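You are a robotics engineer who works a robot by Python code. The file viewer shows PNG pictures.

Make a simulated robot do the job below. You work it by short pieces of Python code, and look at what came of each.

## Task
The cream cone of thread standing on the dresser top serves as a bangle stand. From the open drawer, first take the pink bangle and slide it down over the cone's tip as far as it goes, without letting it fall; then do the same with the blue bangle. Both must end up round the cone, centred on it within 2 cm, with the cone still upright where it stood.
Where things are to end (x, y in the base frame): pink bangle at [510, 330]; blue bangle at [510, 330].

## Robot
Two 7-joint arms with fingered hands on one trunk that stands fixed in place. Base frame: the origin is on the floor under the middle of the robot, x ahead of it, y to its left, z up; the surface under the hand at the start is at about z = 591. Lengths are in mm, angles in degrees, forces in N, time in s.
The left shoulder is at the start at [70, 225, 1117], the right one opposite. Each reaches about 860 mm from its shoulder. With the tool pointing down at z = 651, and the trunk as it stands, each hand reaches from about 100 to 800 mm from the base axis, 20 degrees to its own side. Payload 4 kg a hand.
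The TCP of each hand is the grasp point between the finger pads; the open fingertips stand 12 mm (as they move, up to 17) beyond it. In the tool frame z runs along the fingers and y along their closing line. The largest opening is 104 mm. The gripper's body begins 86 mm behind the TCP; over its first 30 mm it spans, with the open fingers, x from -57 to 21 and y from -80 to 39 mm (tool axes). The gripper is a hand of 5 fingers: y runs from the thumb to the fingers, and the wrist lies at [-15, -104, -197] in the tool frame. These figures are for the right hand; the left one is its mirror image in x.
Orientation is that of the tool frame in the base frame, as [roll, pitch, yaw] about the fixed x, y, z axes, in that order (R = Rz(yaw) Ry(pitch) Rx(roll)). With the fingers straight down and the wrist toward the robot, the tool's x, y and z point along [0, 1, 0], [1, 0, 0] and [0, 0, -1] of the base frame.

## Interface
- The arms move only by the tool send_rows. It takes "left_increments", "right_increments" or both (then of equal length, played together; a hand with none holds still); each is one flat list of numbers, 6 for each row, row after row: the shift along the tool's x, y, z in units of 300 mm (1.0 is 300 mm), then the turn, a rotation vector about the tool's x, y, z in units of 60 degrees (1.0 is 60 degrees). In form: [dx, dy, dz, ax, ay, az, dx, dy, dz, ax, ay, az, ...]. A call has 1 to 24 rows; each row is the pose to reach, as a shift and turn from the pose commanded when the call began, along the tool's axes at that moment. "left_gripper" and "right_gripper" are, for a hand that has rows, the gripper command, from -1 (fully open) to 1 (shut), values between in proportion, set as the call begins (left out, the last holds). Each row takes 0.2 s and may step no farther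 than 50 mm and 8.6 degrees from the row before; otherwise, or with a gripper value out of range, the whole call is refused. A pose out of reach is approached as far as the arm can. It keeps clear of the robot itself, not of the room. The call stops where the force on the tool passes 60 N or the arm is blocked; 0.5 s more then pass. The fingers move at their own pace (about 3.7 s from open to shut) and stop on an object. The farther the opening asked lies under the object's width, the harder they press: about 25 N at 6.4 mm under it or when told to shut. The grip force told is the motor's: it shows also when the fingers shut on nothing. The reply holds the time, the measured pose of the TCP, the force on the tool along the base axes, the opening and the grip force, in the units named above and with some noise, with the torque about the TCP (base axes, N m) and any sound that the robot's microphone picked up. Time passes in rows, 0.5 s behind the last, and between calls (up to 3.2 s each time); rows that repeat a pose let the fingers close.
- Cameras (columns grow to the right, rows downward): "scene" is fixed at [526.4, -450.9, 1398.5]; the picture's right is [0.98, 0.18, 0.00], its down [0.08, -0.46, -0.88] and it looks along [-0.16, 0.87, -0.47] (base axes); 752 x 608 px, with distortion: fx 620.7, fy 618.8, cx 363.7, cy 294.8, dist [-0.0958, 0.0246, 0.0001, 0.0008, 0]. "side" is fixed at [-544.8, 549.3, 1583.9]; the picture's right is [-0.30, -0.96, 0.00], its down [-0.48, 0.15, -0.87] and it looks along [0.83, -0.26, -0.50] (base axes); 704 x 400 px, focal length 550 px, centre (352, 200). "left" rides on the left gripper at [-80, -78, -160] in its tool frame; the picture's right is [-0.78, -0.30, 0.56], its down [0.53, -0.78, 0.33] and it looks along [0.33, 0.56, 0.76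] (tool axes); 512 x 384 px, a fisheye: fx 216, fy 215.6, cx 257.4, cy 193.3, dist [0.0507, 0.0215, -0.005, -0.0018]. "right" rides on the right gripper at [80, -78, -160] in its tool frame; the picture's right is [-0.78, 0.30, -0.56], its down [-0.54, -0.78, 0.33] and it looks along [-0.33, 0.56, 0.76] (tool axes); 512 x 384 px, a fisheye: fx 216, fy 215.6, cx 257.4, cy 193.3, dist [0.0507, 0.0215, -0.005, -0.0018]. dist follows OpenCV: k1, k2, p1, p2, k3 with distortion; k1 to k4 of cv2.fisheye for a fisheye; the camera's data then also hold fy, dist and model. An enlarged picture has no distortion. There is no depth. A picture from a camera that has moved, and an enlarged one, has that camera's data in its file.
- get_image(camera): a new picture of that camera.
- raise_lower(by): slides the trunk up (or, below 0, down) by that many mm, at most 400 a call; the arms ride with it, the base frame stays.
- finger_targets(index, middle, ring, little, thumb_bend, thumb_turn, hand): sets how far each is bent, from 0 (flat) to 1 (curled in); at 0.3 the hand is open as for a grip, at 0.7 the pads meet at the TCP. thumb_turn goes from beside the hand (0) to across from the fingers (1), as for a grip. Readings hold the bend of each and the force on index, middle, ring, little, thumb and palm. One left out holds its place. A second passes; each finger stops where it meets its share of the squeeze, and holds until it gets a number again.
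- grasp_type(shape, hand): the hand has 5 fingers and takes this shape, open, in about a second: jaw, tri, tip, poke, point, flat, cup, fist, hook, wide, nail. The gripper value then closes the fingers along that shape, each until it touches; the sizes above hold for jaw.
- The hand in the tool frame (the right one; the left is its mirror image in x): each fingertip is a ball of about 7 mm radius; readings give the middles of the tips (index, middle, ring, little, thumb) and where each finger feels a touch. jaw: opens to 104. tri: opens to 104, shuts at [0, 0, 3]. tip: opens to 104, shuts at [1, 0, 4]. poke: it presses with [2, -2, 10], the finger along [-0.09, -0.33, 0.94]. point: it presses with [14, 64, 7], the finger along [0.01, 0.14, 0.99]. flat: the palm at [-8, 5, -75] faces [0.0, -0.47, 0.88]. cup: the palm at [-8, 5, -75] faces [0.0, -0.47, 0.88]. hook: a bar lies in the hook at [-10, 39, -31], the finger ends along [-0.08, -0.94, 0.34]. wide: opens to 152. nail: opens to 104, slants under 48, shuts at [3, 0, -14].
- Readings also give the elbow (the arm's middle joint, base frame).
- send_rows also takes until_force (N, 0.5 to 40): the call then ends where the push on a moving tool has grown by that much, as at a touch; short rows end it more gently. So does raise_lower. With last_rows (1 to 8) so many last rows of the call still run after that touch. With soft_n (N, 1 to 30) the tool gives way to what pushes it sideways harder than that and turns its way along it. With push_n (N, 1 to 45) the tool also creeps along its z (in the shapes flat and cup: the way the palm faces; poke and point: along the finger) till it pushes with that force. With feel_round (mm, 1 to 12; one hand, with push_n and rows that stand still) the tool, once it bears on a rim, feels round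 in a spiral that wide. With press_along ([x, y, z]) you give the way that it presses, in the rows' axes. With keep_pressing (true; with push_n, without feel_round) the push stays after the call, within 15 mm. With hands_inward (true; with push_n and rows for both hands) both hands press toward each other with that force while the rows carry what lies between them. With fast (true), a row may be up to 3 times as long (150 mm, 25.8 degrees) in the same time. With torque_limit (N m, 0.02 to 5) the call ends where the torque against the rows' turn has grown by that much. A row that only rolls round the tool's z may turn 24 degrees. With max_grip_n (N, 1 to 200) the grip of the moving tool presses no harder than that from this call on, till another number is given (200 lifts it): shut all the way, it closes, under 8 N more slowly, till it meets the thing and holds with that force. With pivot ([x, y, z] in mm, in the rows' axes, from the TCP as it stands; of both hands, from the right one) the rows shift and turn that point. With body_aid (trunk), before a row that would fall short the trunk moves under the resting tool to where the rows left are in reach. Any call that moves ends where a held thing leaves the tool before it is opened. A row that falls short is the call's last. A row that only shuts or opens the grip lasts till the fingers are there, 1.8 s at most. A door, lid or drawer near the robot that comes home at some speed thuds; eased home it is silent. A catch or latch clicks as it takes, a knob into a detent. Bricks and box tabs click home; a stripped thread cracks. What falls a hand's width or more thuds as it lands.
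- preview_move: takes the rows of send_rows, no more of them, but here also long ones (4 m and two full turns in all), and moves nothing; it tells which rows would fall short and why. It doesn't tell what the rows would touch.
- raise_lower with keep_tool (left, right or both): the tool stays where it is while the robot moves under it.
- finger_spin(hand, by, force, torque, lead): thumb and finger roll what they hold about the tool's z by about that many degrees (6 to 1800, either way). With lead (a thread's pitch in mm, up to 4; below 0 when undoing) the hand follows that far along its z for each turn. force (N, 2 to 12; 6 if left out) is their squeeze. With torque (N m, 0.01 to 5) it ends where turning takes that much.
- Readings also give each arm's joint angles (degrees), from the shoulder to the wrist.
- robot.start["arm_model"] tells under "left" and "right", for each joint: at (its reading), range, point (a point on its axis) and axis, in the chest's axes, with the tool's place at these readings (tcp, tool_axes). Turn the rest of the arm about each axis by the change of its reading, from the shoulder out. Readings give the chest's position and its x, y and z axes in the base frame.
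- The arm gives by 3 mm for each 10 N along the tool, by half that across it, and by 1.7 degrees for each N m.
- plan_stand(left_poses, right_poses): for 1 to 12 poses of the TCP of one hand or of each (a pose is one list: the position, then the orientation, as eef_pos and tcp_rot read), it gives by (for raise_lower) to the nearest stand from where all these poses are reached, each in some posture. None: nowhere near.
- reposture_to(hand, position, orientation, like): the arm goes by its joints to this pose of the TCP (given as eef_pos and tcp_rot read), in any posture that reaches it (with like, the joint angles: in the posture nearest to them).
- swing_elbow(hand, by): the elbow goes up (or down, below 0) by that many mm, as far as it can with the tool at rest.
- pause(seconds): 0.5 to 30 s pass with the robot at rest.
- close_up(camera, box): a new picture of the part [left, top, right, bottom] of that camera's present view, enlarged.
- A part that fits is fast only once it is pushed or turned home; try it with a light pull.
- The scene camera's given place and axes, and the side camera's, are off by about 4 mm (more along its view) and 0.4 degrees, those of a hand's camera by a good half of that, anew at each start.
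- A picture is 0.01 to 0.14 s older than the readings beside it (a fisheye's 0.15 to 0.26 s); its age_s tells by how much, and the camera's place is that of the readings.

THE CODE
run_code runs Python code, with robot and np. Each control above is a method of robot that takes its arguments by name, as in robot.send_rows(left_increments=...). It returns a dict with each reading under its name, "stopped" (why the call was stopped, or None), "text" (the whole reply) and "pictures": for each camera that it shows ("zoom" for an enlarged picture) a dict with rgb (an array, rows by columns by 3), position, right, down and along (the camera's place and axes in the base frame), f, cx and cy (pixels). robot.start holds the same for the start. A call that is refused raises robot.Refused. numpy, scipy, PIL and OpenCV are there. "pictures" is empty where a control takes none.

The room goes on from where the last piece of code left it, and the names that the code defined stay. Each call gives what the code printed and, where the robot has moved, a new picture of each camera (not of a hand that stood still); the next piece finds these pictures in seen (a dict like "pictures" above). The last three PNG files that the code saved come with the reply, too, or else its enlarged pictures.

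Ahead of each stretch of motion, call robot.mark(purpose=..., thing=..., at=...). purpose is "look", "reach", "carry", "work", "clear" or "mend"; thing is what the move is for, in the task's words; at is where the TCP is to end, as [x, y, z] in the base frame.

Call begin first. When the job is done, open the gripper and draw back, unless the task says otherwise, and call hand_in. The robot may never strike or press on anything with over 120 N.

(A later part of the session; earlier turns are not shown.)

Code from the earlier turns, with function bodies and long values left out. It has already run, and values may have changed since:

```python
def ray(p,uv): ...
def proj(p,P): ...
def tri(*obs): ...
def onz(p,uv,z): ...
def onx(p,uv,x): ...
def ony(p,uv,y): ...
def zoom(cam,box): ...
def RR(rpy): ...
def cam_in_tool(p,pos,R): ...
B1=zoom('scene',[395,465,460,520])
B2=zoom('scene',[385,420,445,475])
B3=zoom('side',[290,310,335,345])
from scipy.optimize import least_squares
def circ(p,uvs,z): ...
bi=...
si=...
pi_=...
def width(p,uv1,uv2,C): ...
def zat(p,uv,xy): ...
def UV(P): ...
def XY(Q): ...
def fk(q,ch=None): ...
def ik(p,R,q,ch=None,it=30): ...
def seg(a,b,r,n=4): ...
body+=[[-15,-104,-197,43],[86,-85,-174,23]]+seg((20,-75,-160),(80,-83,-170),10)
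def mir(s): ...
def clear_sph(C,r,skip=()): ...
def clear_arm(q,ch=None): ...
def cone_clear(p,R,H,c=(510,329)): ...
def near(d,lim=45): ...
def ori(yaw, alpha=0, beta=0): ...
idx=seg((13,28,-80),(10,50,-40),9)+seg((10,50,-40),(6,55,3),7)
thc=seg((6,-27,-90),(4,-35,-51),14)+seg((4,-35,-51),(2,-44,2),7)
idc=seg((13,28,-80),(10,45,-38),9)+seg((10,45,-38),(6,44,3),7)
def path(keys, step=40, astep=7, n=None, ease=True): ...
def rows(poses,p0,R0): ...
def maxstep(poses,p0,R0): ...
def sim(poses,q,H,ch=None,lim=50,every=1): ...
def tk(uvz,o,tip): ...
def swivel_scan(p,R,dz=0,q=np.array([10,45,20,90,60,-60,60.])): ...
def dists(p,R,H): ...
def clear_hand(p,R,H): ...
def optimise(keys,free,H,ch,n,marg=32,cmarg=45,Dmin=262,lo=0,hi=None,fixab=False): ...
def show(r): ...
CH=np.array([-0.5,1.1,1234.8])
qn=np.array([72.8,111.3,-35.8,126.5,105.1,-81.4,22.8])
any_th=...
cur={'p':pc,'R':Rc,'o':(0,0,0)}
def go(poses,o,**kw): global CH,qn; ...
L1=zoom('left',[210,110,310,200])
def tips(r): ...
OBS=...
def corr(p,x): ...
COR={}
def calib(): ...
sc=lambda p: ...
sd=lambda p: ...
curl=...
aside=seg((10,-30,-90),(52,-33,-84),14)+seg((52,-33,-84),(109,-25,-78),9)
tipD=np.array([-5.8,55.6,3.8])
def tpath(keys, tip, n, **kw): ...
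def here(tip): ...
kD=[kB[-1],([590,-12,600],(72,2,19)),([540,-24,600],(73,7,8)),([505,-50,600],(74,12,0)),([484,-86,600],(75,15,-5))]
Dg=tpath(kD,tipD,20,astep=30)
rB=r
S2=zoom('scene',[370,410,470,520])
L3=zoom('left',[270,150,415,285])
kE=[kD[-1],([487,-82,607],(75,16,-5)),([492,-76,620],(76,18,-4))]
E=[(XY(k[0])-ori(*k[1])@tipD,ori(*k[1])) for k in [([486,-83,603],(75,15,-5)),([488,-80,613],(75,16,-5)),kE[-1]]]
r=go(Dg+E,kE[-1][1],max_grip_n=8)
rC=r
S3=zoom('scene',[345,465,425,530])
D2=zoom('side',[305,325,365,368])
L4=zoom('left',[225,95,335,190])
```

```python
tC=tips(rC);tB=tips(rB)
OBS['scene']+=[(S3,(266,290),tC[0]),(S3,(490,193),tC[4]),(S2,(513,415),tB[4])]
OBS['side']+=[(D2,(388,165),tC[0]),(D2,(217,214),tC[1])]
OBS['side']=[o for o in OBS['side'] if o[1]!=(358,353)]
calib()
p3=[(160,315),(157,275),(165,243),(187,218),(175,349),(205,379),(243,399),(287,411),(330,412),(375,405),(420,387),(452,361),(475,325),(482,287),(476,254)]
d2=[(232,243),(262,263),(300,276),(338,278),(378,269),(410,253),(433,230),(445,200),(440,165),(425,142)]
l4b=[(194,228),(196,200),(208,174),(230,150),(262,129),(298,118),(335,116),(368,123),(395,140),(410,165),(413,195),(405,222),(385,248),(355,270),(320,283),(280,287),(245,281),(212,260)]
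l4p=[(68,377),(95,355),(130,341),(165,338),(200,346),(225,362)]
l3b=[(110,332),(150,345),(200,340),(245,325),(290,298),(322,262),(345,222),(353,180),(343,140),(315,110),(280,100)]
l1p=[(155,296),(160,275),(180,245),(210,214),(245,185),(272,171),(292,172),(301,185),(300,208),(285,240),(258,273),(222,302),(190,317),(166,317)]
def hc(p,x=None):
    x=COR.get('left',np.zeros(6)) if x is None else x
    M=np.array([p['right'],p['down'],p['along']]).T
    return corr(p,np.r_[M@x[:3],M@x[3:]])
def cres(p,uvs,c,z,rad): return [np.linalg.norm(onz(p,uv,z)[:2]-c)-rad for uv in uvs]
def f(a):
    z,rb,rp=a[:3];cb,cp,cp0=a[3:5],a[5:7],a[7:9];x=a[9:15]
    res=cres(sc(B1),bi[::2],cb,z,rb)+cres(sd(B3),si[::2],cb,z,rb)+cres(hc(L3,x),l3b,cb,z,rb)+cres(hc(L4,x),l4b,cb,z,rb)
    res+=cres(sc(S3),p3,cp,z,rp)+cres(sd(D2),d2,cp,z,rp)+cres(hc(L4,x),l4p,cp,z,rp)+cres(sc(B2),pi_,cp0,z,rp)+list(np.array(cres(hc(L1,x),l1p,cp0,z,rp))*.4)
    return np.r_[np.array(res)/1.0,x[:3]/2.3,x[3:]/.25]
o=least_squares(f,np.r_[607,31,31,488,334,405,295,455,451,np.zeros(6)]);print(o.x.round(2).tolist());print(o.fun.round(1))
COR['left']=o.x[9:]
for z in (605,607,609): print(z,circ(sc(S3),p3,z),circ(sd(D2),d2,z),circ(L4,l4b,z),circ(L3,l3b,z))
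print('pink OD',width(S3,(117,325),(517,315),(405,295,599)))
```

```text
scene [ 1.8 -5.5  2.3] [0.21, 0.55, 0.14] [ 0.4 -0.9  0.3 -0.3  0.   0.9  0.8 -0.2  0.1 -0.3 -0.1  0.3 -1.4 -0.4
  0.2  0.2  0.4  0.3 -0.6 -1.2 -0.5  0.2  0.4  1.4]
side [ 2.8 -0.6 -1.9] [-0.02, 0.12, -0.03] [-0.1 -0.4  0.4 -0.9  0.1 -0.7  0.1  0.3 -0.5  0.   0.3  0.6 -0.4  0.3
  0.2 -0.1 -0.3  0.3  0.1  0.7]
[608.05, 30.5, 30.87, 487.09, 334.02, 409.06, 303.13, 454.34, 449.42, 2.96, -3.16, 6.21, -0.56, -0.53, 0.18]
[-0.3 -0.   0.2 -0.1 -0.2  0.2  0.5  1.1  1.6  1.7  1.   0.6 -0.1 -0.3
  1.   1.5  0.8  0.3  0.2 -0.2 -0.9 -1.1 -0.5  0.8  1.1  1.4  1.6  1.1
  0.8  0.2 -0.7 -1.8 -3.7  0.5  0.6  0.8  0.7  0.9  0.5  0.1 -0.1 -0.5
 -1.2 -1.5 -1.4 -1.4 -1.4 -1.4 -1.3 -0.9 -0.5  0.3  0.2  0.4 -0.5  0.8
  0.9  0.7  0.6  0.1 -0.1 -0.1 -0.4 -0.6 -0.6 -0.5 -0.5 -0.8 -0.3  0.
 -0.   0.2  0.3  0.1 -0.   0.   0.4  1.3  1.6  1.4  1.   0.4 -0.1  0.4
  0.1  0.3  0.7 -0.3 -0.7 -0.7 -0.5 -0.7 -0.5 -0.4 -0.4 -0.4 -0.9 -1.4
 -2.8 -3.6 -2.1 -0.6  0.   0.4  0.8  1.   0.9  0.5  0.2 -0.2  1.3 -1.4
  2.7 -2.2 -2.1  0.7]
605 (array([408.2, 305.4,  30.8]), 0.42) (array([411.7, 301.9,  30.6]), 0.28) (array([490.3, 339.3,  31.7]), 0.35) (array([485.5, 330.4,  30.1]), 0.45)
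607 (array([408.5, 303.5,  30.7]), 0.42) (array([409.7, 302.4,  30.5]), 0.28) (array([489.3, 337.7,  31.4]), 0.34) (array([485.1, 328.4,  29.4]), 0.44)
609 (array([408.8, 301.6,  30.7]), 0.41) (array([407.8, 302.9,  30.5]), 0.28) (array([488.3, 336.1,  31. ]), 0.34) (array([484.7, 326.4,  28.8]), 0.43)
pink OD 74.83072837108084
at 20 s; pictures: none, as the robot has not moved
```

```python
COR['left']=np.zeros(6)
mid=seg((-8,33,-78),(-10,80,-54),8.5)+seg((-10,80,-54),(-11,101,-15),7.5)
thumb=seg((6,-27,-90),(6,-41,-52),14)+seg((6,-41,-52),(5,-56,3),7)
HPINCH=mir(body+curl+idx+mid+thumb);HHOLD=mir(body+curl+idc+mid+thc)
cen=np.array([-5.6,0,4.]);oP=(80,31,0)
cP=UV([409,303,599.3])
kF=[here(cen),([cP[0]-12,cP[1]-16,624],(79,28,-1)),([cP[0],cP[1],619],oP)]
F=tpath(kF,cen,12);print(maxstep(F,cur['p'],cur['R']))
HS=np.r_[HPINCH,mir(aside+any_th[:12])]
q=sim(F+[(XY(cP)-ori(*oP)@cen,ori(*oP))],qn,HS,CH,every=2)
robot.mark(purpose='reach',thing='pink bangle',at=[float(x) for x in (XY(cP)-ori(*oP)@cen).round()])
if min(min(v for k,v in dists(p,R,HS).items() if k!='floor') for p,R in F)>12:
    r=robot.finger_targets(index=0.32,middle=0.03,thumb_bend=0.32,thumb_turn=0.94,hand='left');show(r)
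    r=go(F,oP)
    print(tips(r))
```

```text
(np.float64(8.0), np.float64(1.5))
0 [444. -98. 626.] [ 16.  36. -74.  91.  -7. -81. 155.]  el [149. 406. 972.] {'floor': 23} arm {'panel': 54} cone 
2 [457. -99. 626.] [ 15.  37. -73.  90.  -9. -79. 157.]  el [149. 407. 972.] {'floor': 24} arm {'panel': 54} cone 
4 [469. -97. 625.] [ 15.  37. -73.  89. -11. -78. 160.]  el [147. 409. 973.] {'floor': 25} arm {'panel': 53} cone 
6 [481. -91. 625.] [ 14.  38. -73.  88. -13. -77. 163.]  el [144. 412. 974.] {'wall': 46, 'floor': 26} arm {'panel': 52} cone 
8 [490. -82. 624.] [ 14.  39. -72.  87. -16. -76. 166.]  el [139. 416. 976.] {'upper': 44, 'post': 47, 'wall': 36, 'floor': 26} arm {'panel': 50} cone 
10 [498. -72. 620.] [ 13.  39. -72.  85. -18. -75. 169.]  el [134. 419. 976.] {'upper': 38, 'post': 35, 'knob': 46, 'wall': 25, 'floor': 22} arm {'wall': 65, 'panel': 47} cone 
12 [500. -69. 600.] [ 12.  37. -73.  80. -20. -72. 171.]  el [135. 408. 969.] {'upper': 38, 'post': 32, 'wall': 22, 'panel': 42, 'cups': 49, 'floor': 2} arm {'wall': 49, 'panel': 37, 'cups': 58} cone 
stopped None t 21.6
  left_eef_pos [379.5, 241.5, 627.1]
  left_tcp_rot [-175.9, 17.9, 166.1]
  left_contact_force [0.2, -0.8, 0.0]
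  left_mean force [0.25, -0.08, 0.03]
  left_moment [0.02, -0.01, -0.02]
  left_gripper_width 130.3
  left_grip_force 0.1
  left_shape fingers
  left_bend [0.33, 0.03, 1.0, 0.98, 0.32, 0.2]
  left_finger forces [0.0, 0.0, 0.0, 0.1, 0.0, 0.0]
  left_fingertips [[-5.7, 53.1, 3.7], [10.8, 102.2, -15.9], [24.9, -7.6, -64.1], [34.5, -10.8, -64.1], [-100.6, -37.9, -54.8]]
  left_joint angles [15.5, 36.7, -73.5, 92.0, -6.2, -81.5, 154.3]
  left_elbow [149.9, 404.3, 969.8]
  trunk travel left (down, up) [-732.0, 208.0]
  chest position [0.3, 0.4, 1236.7]
stopped None t 24.5
  left_eef_pos [401.1, 305.5, 619.7]
  left_tcp_rot [179.9, 30.8, 169.9]
  left_contact_force [-0.1, -0.4, -0.2]
  left_moment [0.04, 0.01, 0.0]
  left_gripper_width 95.1
  left_grip_force 0.1
  left_shape fingers
  left_bend [0.36, 0.03, 1.0, 1.0, 0.31, 0.82]
  left_finger forces [0.1, 0.0, 0.0, 0.0, 0.1, 0.0]
  left_fingertips [[-4.5, 46.1, 6.0], [10.2, 103.4, -15.8], [25.1, -9.1, -62.9], [36.1, -9.3, -67.8], [-32.4, -59.3, -1.5]]
  left_joint angles [1.3, 35.0, -54.5, 85.6, -26.3, -70.8, 159.7]
  left_elbow [87.9, 401.3, 958.2]
  left joints allow a turn about the tool's z of [210.0, -150.0]
  trunk travel left (down, up) [-732.0, 208.0]
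  chest position [0.1, -0.0, 1235.8]
  aim [402.2 304.2 619.5] err [-1.1  1.3  0.2] [ 0.1  0.2 -0. ]
[[416.  349.7 616.9]
 [402.5 410.2 628.2]
 [346.6 305.9 660.9]
 [334.8 307.8 659.4]
 [417.4 242.4 637.5]]
at 24 s; pictures: scene, left, side
```

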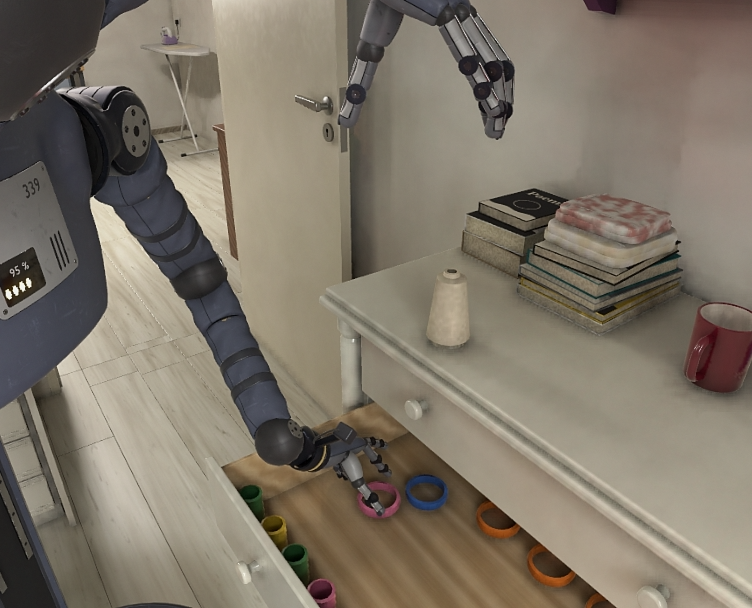

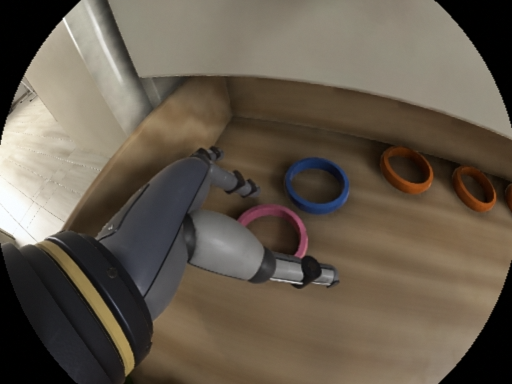

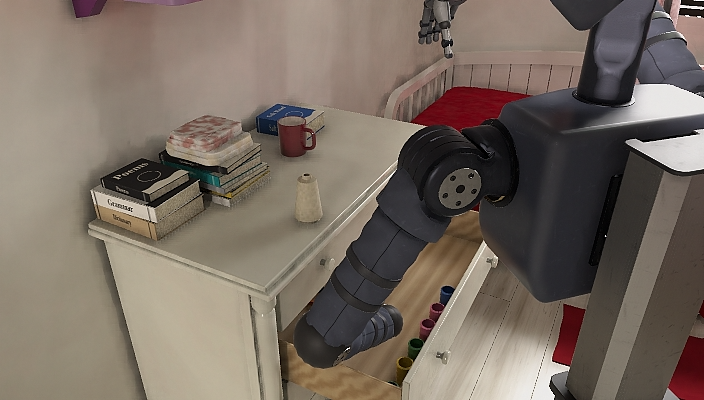

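```python
rD=r
S4=zoom('scene',[335,425,435,530]);L5=zoom('left',[190,135,355,300])
print(proj(sc(S4),tips(r)),proj(L5,tips(r)));print(clear_arm(qn,CH));print(r['text'])
```

```text
[[387.4 276.3]
 [374.2 113.4]
 [137.3 241.8]
 [100.2 236.2]
 [337.3 492.6]] [[193.5 174. ]
 [ 95.   66.2]
 [  7.  316.3]
 [-38.2 334.1]
 [383.2 432.5]]
{'top': 127, 'upper': 160, 'post': 144, 'knob': 146, 'wall': 62, 'panel': 46, 'cups': 78, 'books': 409, 'books2': 427, 'floor': 142, 'back': 298}
time_s: 24.5
left_eef_pos: [401.1, 305.5, 619.7]
left_tcp_rot: [179.9, 30.8, 169.9]
left_contact_force: [-0.1, -0.4, -0.2]
left_moment: [0.04, 0.01, 0.0]
left_gripper_width: 95.1
left_grip_force: 0.1
left_shape: fingers
left_bend: [0.36, 0.03, 1.0, 1.0, 0.31, 0.82]
left_finger forces: [0.1, 0.0, 0.0, 0.0, 0.1, 0.0]
left_fingertips: [[-4.5, 46.1, 6.0], [10.2, 103.4, -15.8], [25.1, -9.1, -62.9], [36.1, -9.3, -67.8], [-32.4, -59.3, -1.5]]
left_joint angles: [1.3, 35.0, -54.5, 85.6, -26.3, -70.8, 159.7]
left_elbow: [87.9, 401.3, 958.2]
right_eef_pos: [480.1, 52.9, 1296.0]
right_tcp_rot: [-179.9, 0.0, 89.9]
right_contact_force: [1.0, -0.4, 0.1]
right_moment: [0.0, 0.0, -0.01]
right_gripper_width: 103.7
right_grip_force: 0.1
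right_shape: jaw
right_bend: [0.3, 0.3, 0.3, 0.3, 0.3, 0.97]
right_finger forces: [0.1, 0.0, 0.0, 0.0, 0.0, 0.0]
right_fingertips: [[6.3, 58.1, 2.9], [-10.4, 59.5, 4.1], [-27.5, 59.0, 0.4], [-42.7, 56.7, -19.0], [0.0, -59.0, 1.6]]
right_joint angles: [120.3, 9.4, -78.1, 90.8, -96.5, 100.8, -99.8]
right_elbow: [350.6, -259.6, 1403.6]
left joints allow a turn about the tool's z of: [210.0, -150.0]
trunk travel left (down, up): [-732.0, 208.0]
chest position: [0.1, -0.0, 1235.8]
chest axes: [[1.0, 0.0, -0.0002], [0.0, 1.0, -0.0001], [0.0002, 0.0001, 1.0]]
at 24 s; pictures: 063_zoom.png, 064_zoom.png
```

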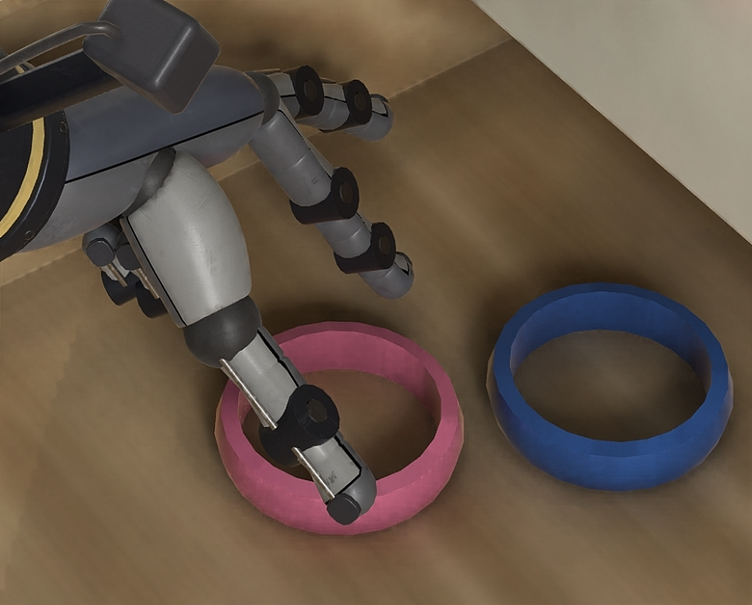

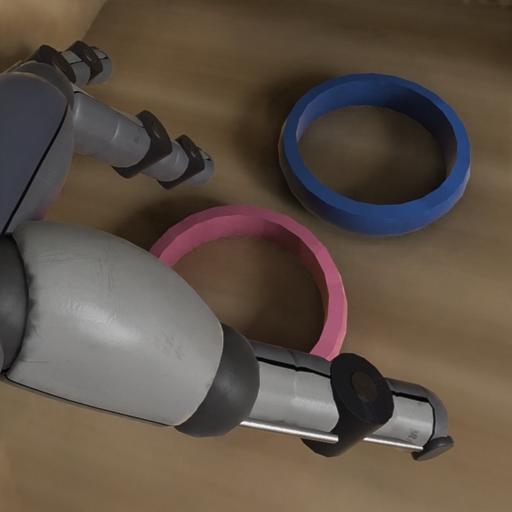

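```python
r=robot.finger_targets(index=0.29,hand='left');show(r);print(tips(r))
```

```text
stopped None t 25.8
  left_eef_pos [401.2, 305.6, 619.8]
  left_tcp_rot [179.9, 30.8, 169.9]
  left_contact_force [-0.9, -0.8, 0.1]
  left_mean force [-0.24, 0.33, -0.1]
  left_moment [0.04, -0.01, 0.0]
  left_gripper_width 99.2
  left_grip_force 0.1
  left_shape fingers
  left_bend [0.33, 0.03, 1.0, 1.0, 0.32, 0.94]
  left_finger forces [0.1, 0.1, 0.0, 0.0, 0.1, 0.0]
  left_fingertips [[-5.5, 56.1, 2.7], [10.2, 103.4, -15.8], [25.1, -9.1, -62.9], [36.1, -9.3, -67.8], [-11.0, -57.6, 1.8]]
  left_joint angles [1.3, 35.0, -54.5, 85.6, -26.3, -70.8, 159.7]
  left_elbow [87.9, 401.3, 958.2]
  trunk travel left (down, up) [-732.0, 208.0]
  chest position [0.1, -0.0, 1235.9]
[[417.  359.8 620.4]
 [402.6 410.3 628.3]
 [346.7 306.  661. ]
 [334.9 307.9 659.5]
 [401.4 247.1 623.8]]
at 26 s; pictures: scene, left, side
```

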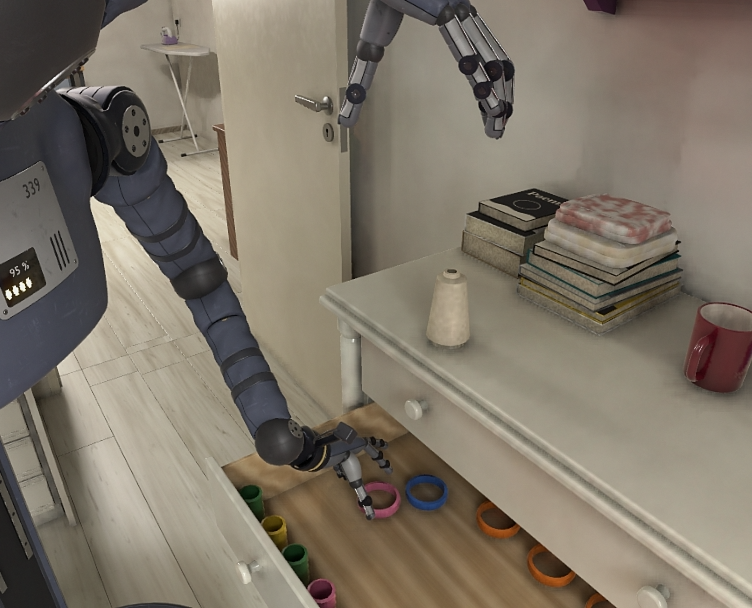

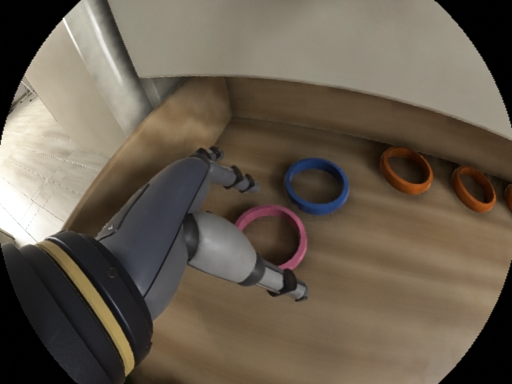

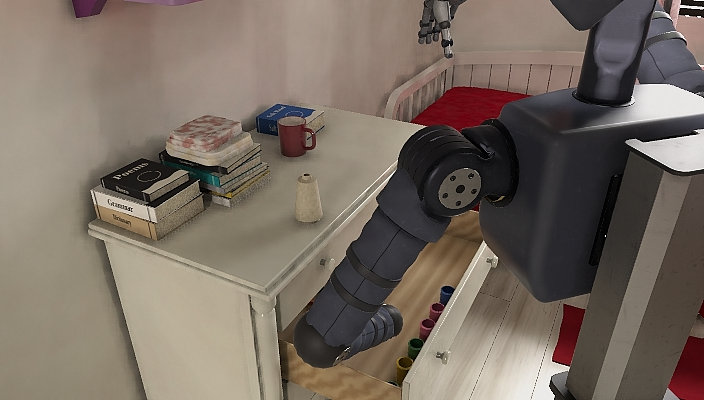

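```python
oP=(80,31,2)
err=np.array(r['left_eef_pos'])-cur['p']
tgt=np.array([402.2,303.8,600.6])-err
Gp=path([(cur['p'],cur['o']),(tgt,oP)],n=5)
print(near(clear_hand(*Gp[-1],HPINCH)))
r=go(Gp,oP);print(tips(r),clear_arm(qn,CH))
S5=zoom('scene',[335,440,425,535]);L6=zoom('left',[190,150,330,320]);D3=zoom('side',[305,325,375,372])
```

```text
{'post': 34, 'wall': 26, 'panel': 37, 'floor': 1}
stopped None t 27.3
  left_eef_pos [403.3, 302.9, 600.4]
  left_tcp_rot [178.2, 31.2, 169.7]
  left_contact_force [1.0, 0.4, -0.5]
  left_moment [0.0, -0.02, 0.01]
  left_gripper_width 104.3
  left_grip_force 0.2
  left_shape fingers
  left_bend [0.28, 0.03, 1.0, 1.0, 0.33, 0.95]
  left_finger forces [0.0, 0.0, 0.0, 0.1, 0.0, 0.0]
  left_fingertips [[-6.5, 61.7, 2.2], [10.2, 103.4, -15.8], [25.1, -9.1, -62.9], [36.1, -9.3, -67.8], [-11.0, -57.6, 1.8]]
  left_joint angles [0.1, 30.0, -51.1, 79.0, -31.2, -68.3, 159.7]
  left_elbow [83.7, 376.0, 939.8]
  left joints allow a turn about the tool's z of [210.0, -150.0]
  trunk travel left (down, up) [-732.0, 208.0]
  chest position [0.6, 0.9, 1236.7]
  aim [403.2 302.4 600.3] err [0.1 0.5 0.1] [-0.2 -0.2 -0.4]
[[419.9 362.6 603.5]
 [403.4 407.4 611.4]
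 [348.3 301.6 640.9]
 [336.5 303.4 639.4]
 [404.1 244.3 603. ]] {'top': 141, 'upper': 164, 'post': 153, 'knob': 149, 'wall': 47, 'panel': 32, 'cups': 55, 'books': 418, 'books2': 441, 'floor': 120, 'back': 297}
at 27 s; pictures: scene, left, side, 069_zoom.png, 070_zoom.png, 071_zoom.png
```

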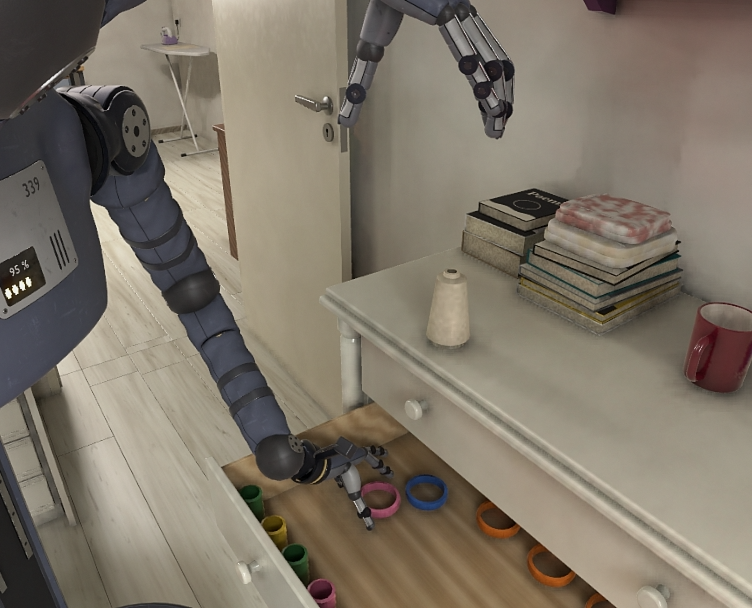

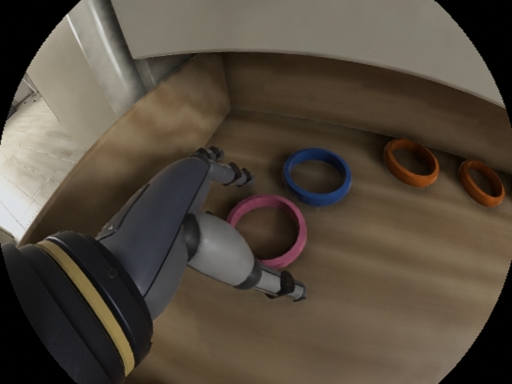

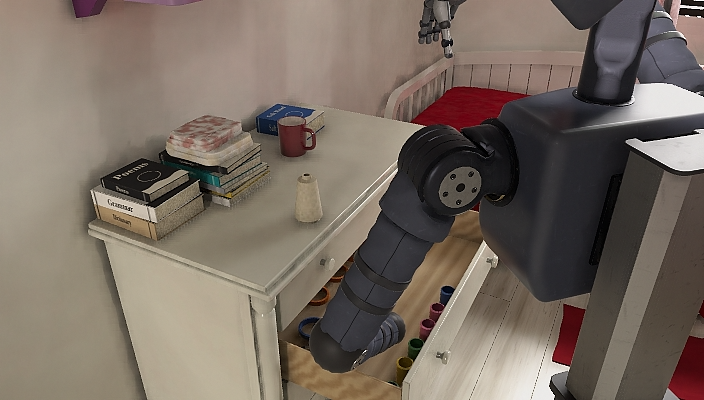

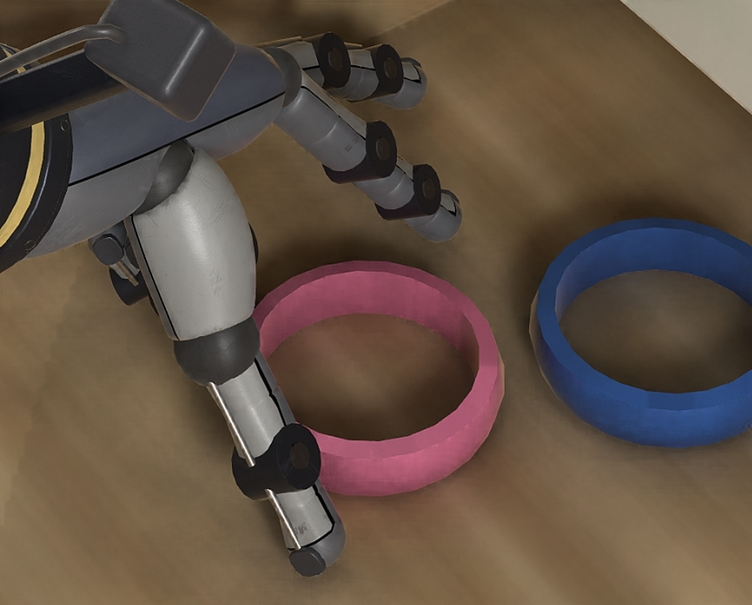

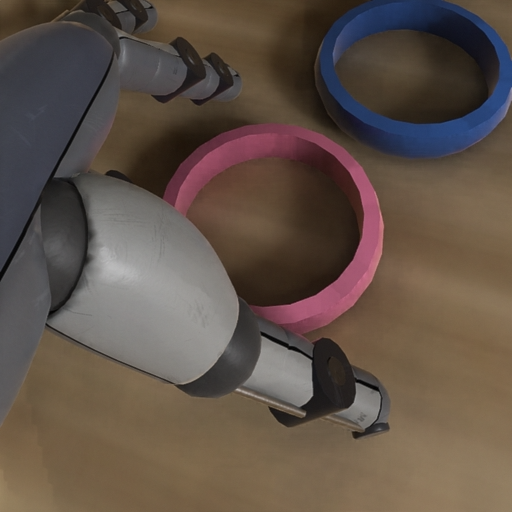

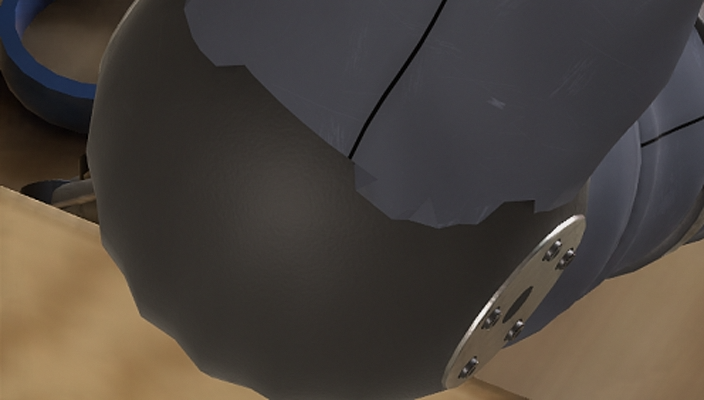

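```python
rE=r
print(proj(sc(S5),tips(r))[[0,4]],proj(L6,tips(r))[[0,4]])
ti=tri((sc(S5),(436,214)),(L6,(224,83)));tt=tri((sc(S5),(316,542)),(L6,(363,406)));print(ti,tt)
s5=[(268,330),(277,305),(297,288),(325,276),(355,271),(390,272),(420,281),(447,296),(467,318),(478,343),(477,370),(466,397),(445,419),(415,433),(380,440),(345,439),(315,431)]
l6=[(176,208),(183,182),(200,160),(225,143),(252,135),(282,134),(310,142),(335,160),(353,183),(363,212),(361,242),(347,268),(325,289),(297,302),(268,306)]
for z in (605,607,609): print(z,circ(sc(S5),s5,z),circ(L6,l6,z))
```

```text
[[439.6 215.3]
 [315.3 532.1]] [[223.8  85.7]
 [353.9 401.3]]
(array([419.5, 360.6, 606.6]), [0.6, 0.6]) (array([405.2, 242. , 602.3]), [0.6, 0.6])
605 (array([408.3, 305.8,  30.8]), 1.78) (array([409.2, 305.5,  31.3]), 0.68)
607 (array([408.6, 303.8,  30.7]), 1.78) (array([408.8, 304.5,  30.9]), 0.67)
609 (array([408.9, 301.9,  30.6]), 1.77) (array([408.4, 303.6,  30.6]), 0.66)
at 27 s; pictures: none, as the robot has not moved
```

```python
r=robot.finger_targets(index=0.52,thumb_bend=0.52,thumb_turn=0.975,hand='left');show(r);print(tips(r))
S6=zoom('scene',[335,440,425,535]);L7=zoom('left',[190,150,330,320])
```

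```text
stopped None t 28.6
  left_eef_pos [402.9, 301.2, 603.2]
  left_tcp_rot [178.8, 31.4, 170.1]
  left_contact_force [0.0, -2.6, 7.5]
  left_mean force [0.22, -1.28, 3.43]
  left_moment [-0.37, 0.05, 0.04]
  left_gripper_width 75.9
  left_grip_force 3.3
  left_shape fingers
  left_bend [0.37, 0.03, 1.0, 1.0, 0.48, 0.97]
  left_finger forces [0.1, 0.0, 0.0, 0.0, 7.2, 0.1]
  left_fingertips [[-6.8, 48.4, 5.5], [10.2, 103.4, -15.8], [25.1, -9.1, -62.9], [36.1, -9.3, -67.8], [-1.7, -42.4, 3.7]]
  left_touch [None, None, None, None, [4.1, -46.8, 11.4]]
  left_joint angles [-0.1, 30.4, -50.8, 79.9, -30.8, -68.1, 159.6]
  left_elbow [82.9, 381.2, 946.0]
  trunk travel left (down, up) [-732.0, 208.0]
  chest position [-1.4, -0.5, 1237.3]
[[419.3 347.6 602.9]
 [402.8 405.8 613.2]
 [347.8 300.2 643.6]
 [336.  302.  642.1]
 [399.4 258.9 600.2]]
at 29 s; pictures: scene, left, side, 074_zoom.png, 075_zoom.png
```

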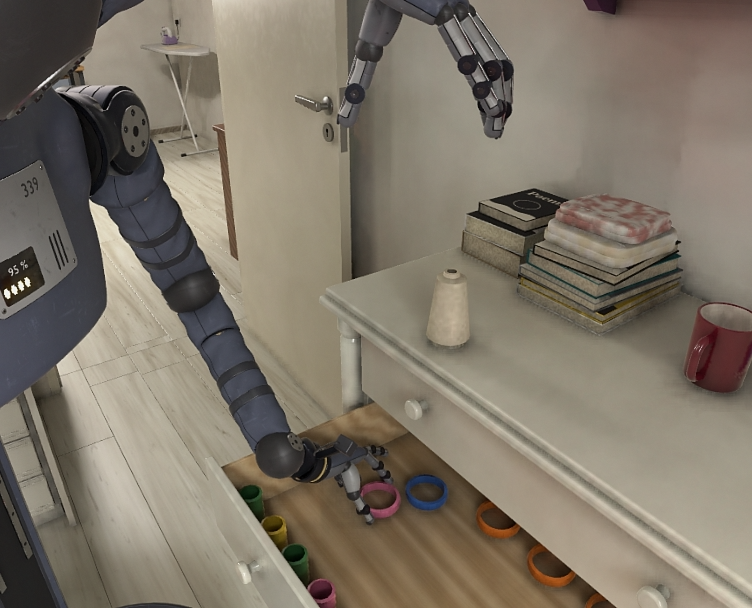

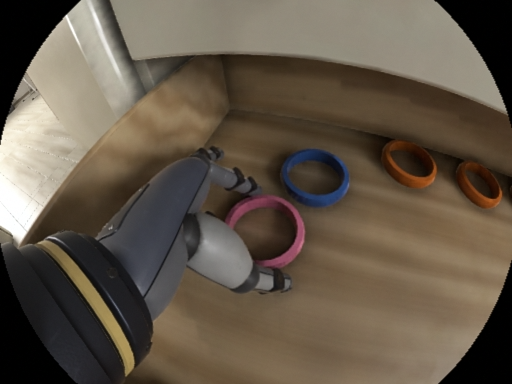

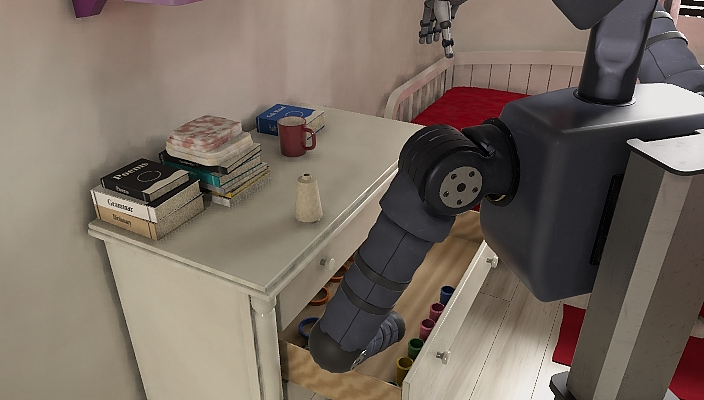

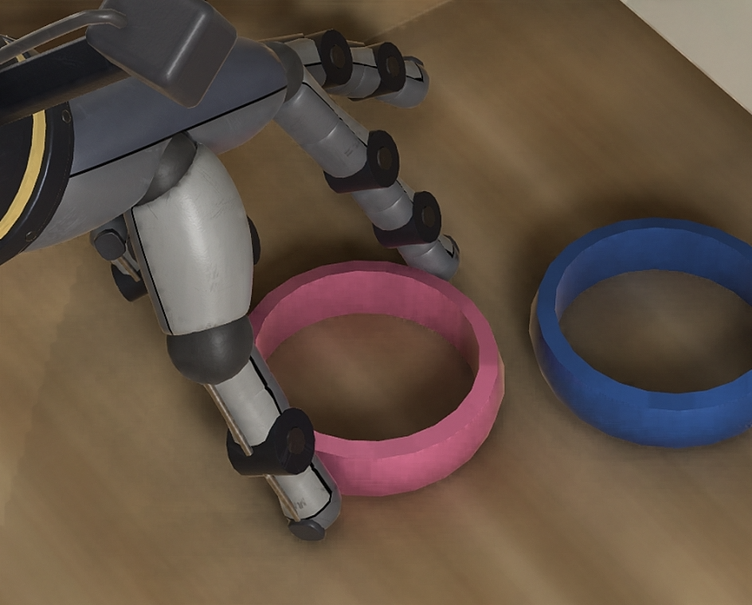

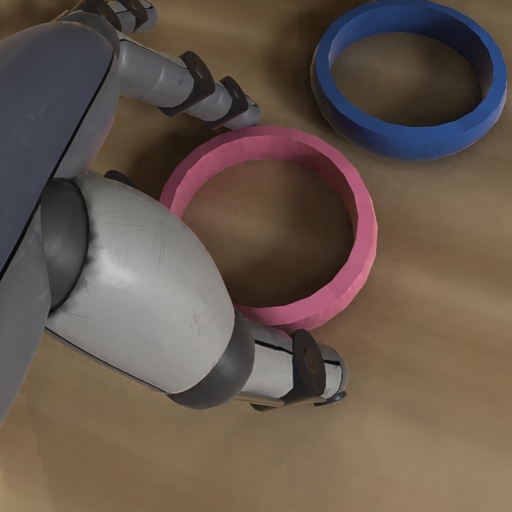

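```python
oP=(80,31,0)
tgt=cur['p']+[0,-0.5,2.6]
r=go([(tgt,ori(*oP))]*3,oP);print(tips(r))
def touches(r): return [None if t is None else RR(r['left_tcp_rot'])@np.array(t)+np.array(r['left_eef_pos']) for t in r.get('left_touch',[])]
print(touches(r))
S6=zoom('scene',[335,440,425,535]);L7=zoom('left',[190,150,330,320])
```

```text
stopped None t 29.8
  left_eef_pos [404.0, 303.1, 602.8]
  left_tcp_rot [179.9, 31.3, 170.2]
  left_contact_force [-1.2, -0.7, 0.7]
  left_mean force [0.11, -0.62, 1.86]
  left_moment [0.0, 0.03, -0.02]
  left_gripper_width 62.7
  left_grip_force 2.6
  left_shape fingers
  left_bend [0.43, 0.03, 1.0, 1.0, 0.52, 0.98]
  left_finger forces [2.7, 0.1, 0.0, 0.1, 2.9, 0.1]
  left_fingertips [[-6.6, 41.0, 4.6], [10.2, 103.4, -15.8], [25.1, -9.1, -62.9], [36.1, -9.3, -67.8], [-1.7, -36.9, 3.4]]
  left_touch [[-7.5, 35.8, 5.6], None, None, None, [-1.5, -31.3, 2.1]]
  left_joint angles [-0.3, 31.2, -50.6, 80.7, -29.9, -67.3, 159.0]
  left_elbow [81.7, 381.7, 944.1]
  left joints allow a turn about the tool's z of [210.0, -220.0]
  trunk travel left (down, up) [-732.0, 208.0]
  chest position [1.7, 1.2, 1237.3]
  aim [403.2 301.9 602.9] err [ 0.8  1.2 -0.1] [ 0.  -0.3  0.3]
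[[418.9 342.1 602.4]
 [404.8 407.9 611.2]
 [349.1 303.2 643.5]
 [337.3 305.1 642. ]
 [400.9 266.2 600.7]]
[array([419.2, 336.8, 602. ]), None, None, None, array([401. , 271.9, 601.7])]
at 30 s; pictures: scene, left, side, 079_zoom.png, 080_zoom.png
```

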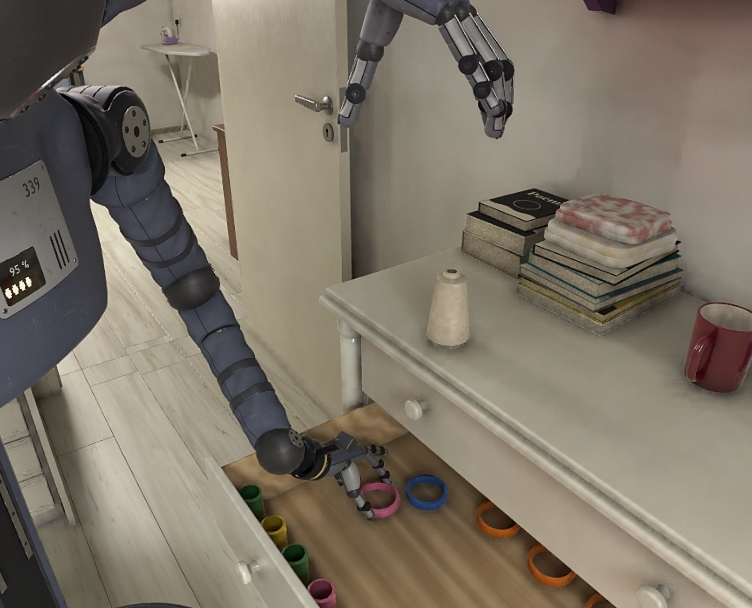

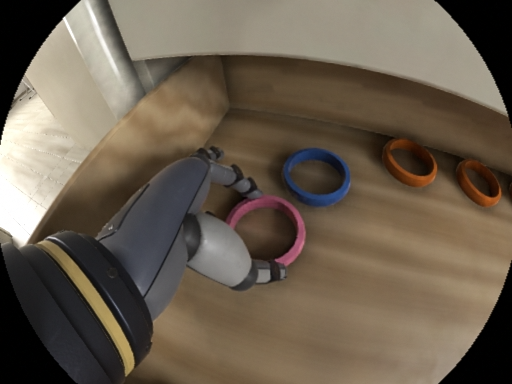

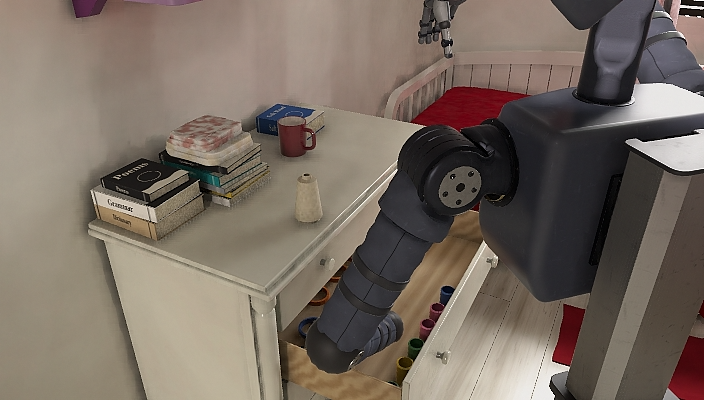

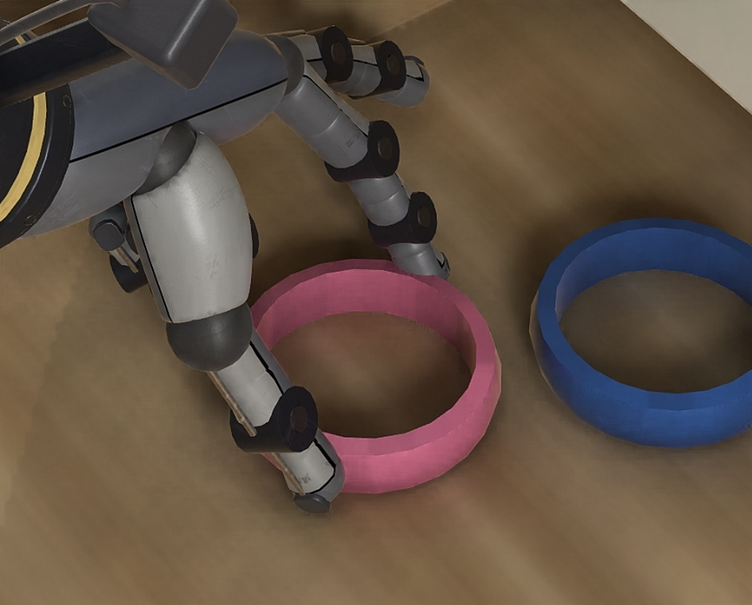

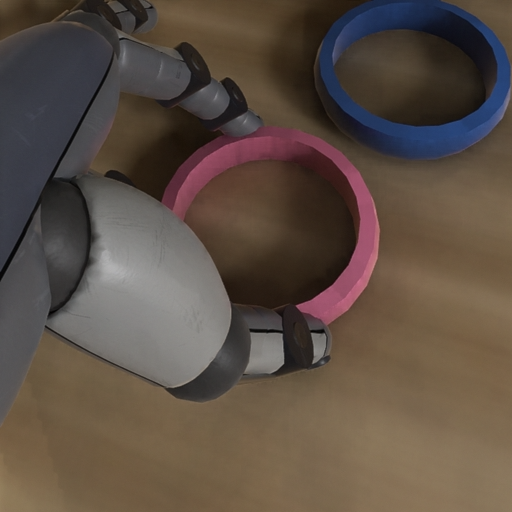

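```python
CONE=np.array([506.5,326.5])
robot.mark(purpose='carry',thing='pink bangle',at=[506,332,945])
kG=[(cur['p'],oP),(cur['p']+[0,-2,10],oP),(cur['p']+[0,-12,30],(78,31,0))]
r=go(path(kG,n=6),kG[-1][1],max_grip_n=14);print(tips(r),touches(r))
rF=r
S7=zoom('scene',[335,430,425,525]);L8=zoom('left',[190,150,330,320])
```

```text
stopped None t 31.4
  left_eef_pos [403.0, 292.2, 632.7]
  left_tcp_rot [179.9, 30.7, 168.0]
  left_contact_force [0.3, -0.7, -0.3]
  left_moment [-0.01, 0.0, 0.01]
  left_gripper_width 62.7
  left_grip_force 2.2
  left_shape fingers
  left_bend [0.43, 0.03, 1.0, 1.0, 0.52, 0.98]
  left_finger forces [2.4, 0.0, 0.0, 0.0, 2.5, 0.0]
  left_fingertips [[-6.6, 41.0, 4.6], [10.2, 103.4, -15.8], [25.1, -9.1, -62.9], [36.1, -9.3, -67.8], [-1.7, -36.9, 3.4]]
  left_touch [[-7.2, 36.5, 6.2], None, None, None, [-1.1, -30.4, 1.5]]
  left_joint angles [-1.6, 33.6, -50.0, 89.0, -28.3, -70.9, 154.4]
  left_elbow [73.6, 396.8, 952.1]
  left joints allow a turn about the tool's z of [210.0, -140.0]
  trunk travel left (down, up) [-732.0, 208.0]
  chest position [1.6, 1.1, 1237.4]
  aim [403.2 289.9 632.9] err [-0.2  2.3 -0.2] [0.1 0.3 0.1]
[[419.3 330.7 632.2]
 [407.9 396.8 641.2]
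 [348.6 294.4 674. ]
 [336.8 296.6 672.6]
 [398.5 255.4 630.6]] [array([419.7, 326. , 631.1]), None, None, None, array([398.4, 262.1, 631.9])]
at 31 s; pictures: scene, left, side, 084_zoom.png, 085_zoom.png
```

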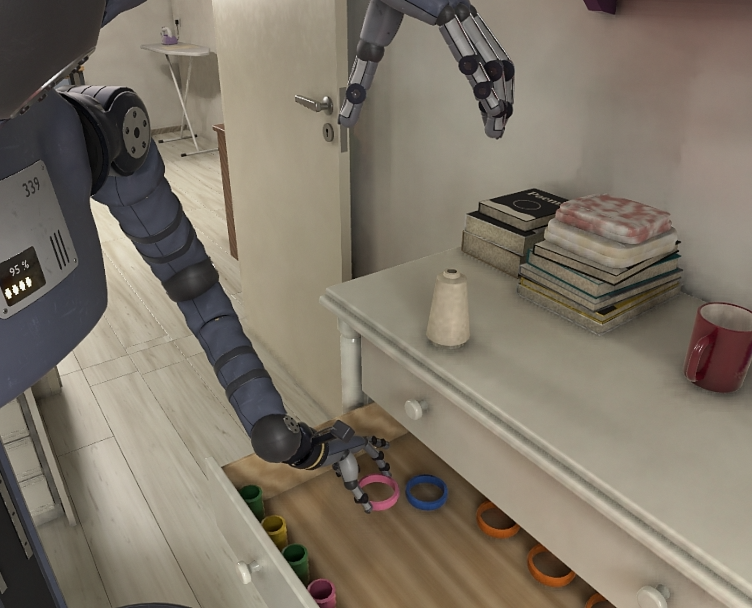

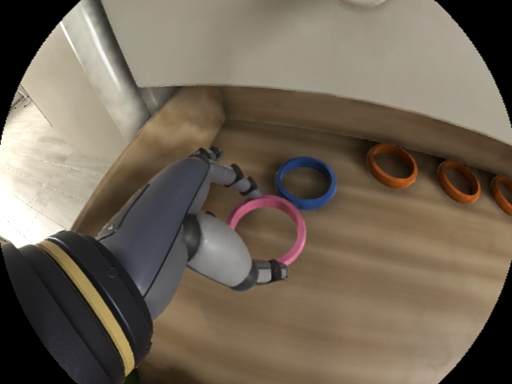

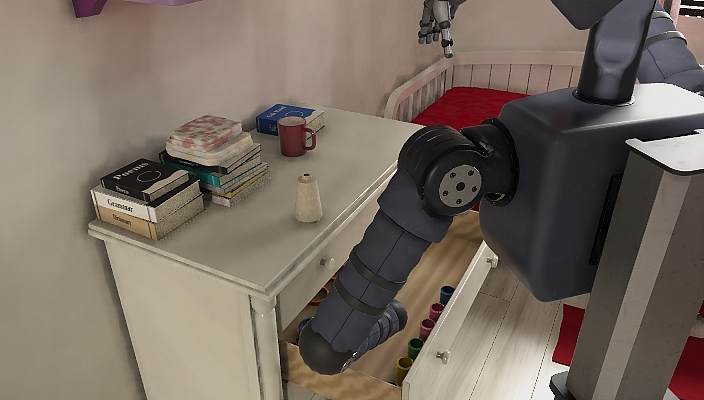

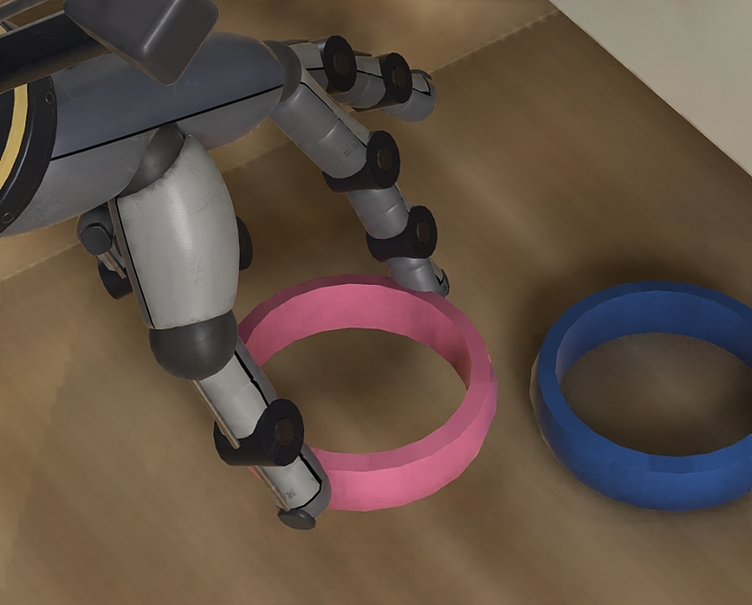

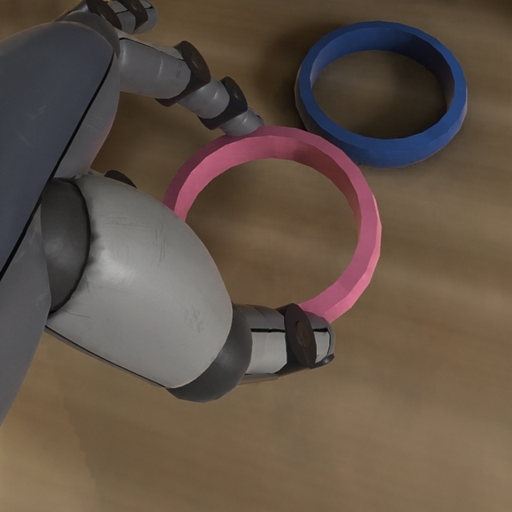

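```python
r=robot.finger_targets(index=0.56,thumb_bend=0.58,hand='left');show(r);print(tips(r),touches(r))
rG=r
S8=zoom('scene',[335,430,425,525]);L9=zoom('left',[190,150,330,320])
```

```text
stopped None t 32.3
  left_eef_pos [403.0, 292.3, 632.6]
  left_tcp_rot [179.9, 30.8, 168.0]
  left_contact_force [-0.3, 0.0, 0.1]
  left_mean force [-0.09, -0.01, 0.06]
  left_moment [-0.01, -0.04, -0.02]
  left_gripper_width 61.2
  left_grip_force 7.2
  left_shape fingers
  left_bend [0.42, 0.03, 1.0, 1.0, 0.58, 0.99]
  left_finger forces [6.9, 0.0, 0.0, 0.0, 7.0, 0.0]
  left_fingertips [[-7.3, 42.1, 5.6], [10.2, 103.4, -15.8], [25.1, -9.1, -62.9], [36.1, -9.3, -67.8], [0.2, -33.2, 3.7]]
  left_touch [[-8.3, 38.1, 5.6], None, None, None, [0.6, -28.1, 2.6]]
  left_joint angles [-1.6, 33.6, -50.0, 88.9, -28.3, -70.9, 154.5]
  left_elbow [73.6, 396.8, 952.1]
  trunk travel left (down, up) [-732.0, 208.0]
  chest position [1.7, 1.1, 1237.4]
[[420.7 331.6 631.6]
 [407.9 396.9 641.1]
 [348.5 294.5 673.8]
 [336.8 296.8 672.3]
 [397.8 259.5 629.3]] [array([420.7, 327.5, 632.1]), None, None, None, array([398. , 264.6, 630. ])]
at 32 s; pictures: scene, side, 088_zoom.png, 089_zoom.png
```

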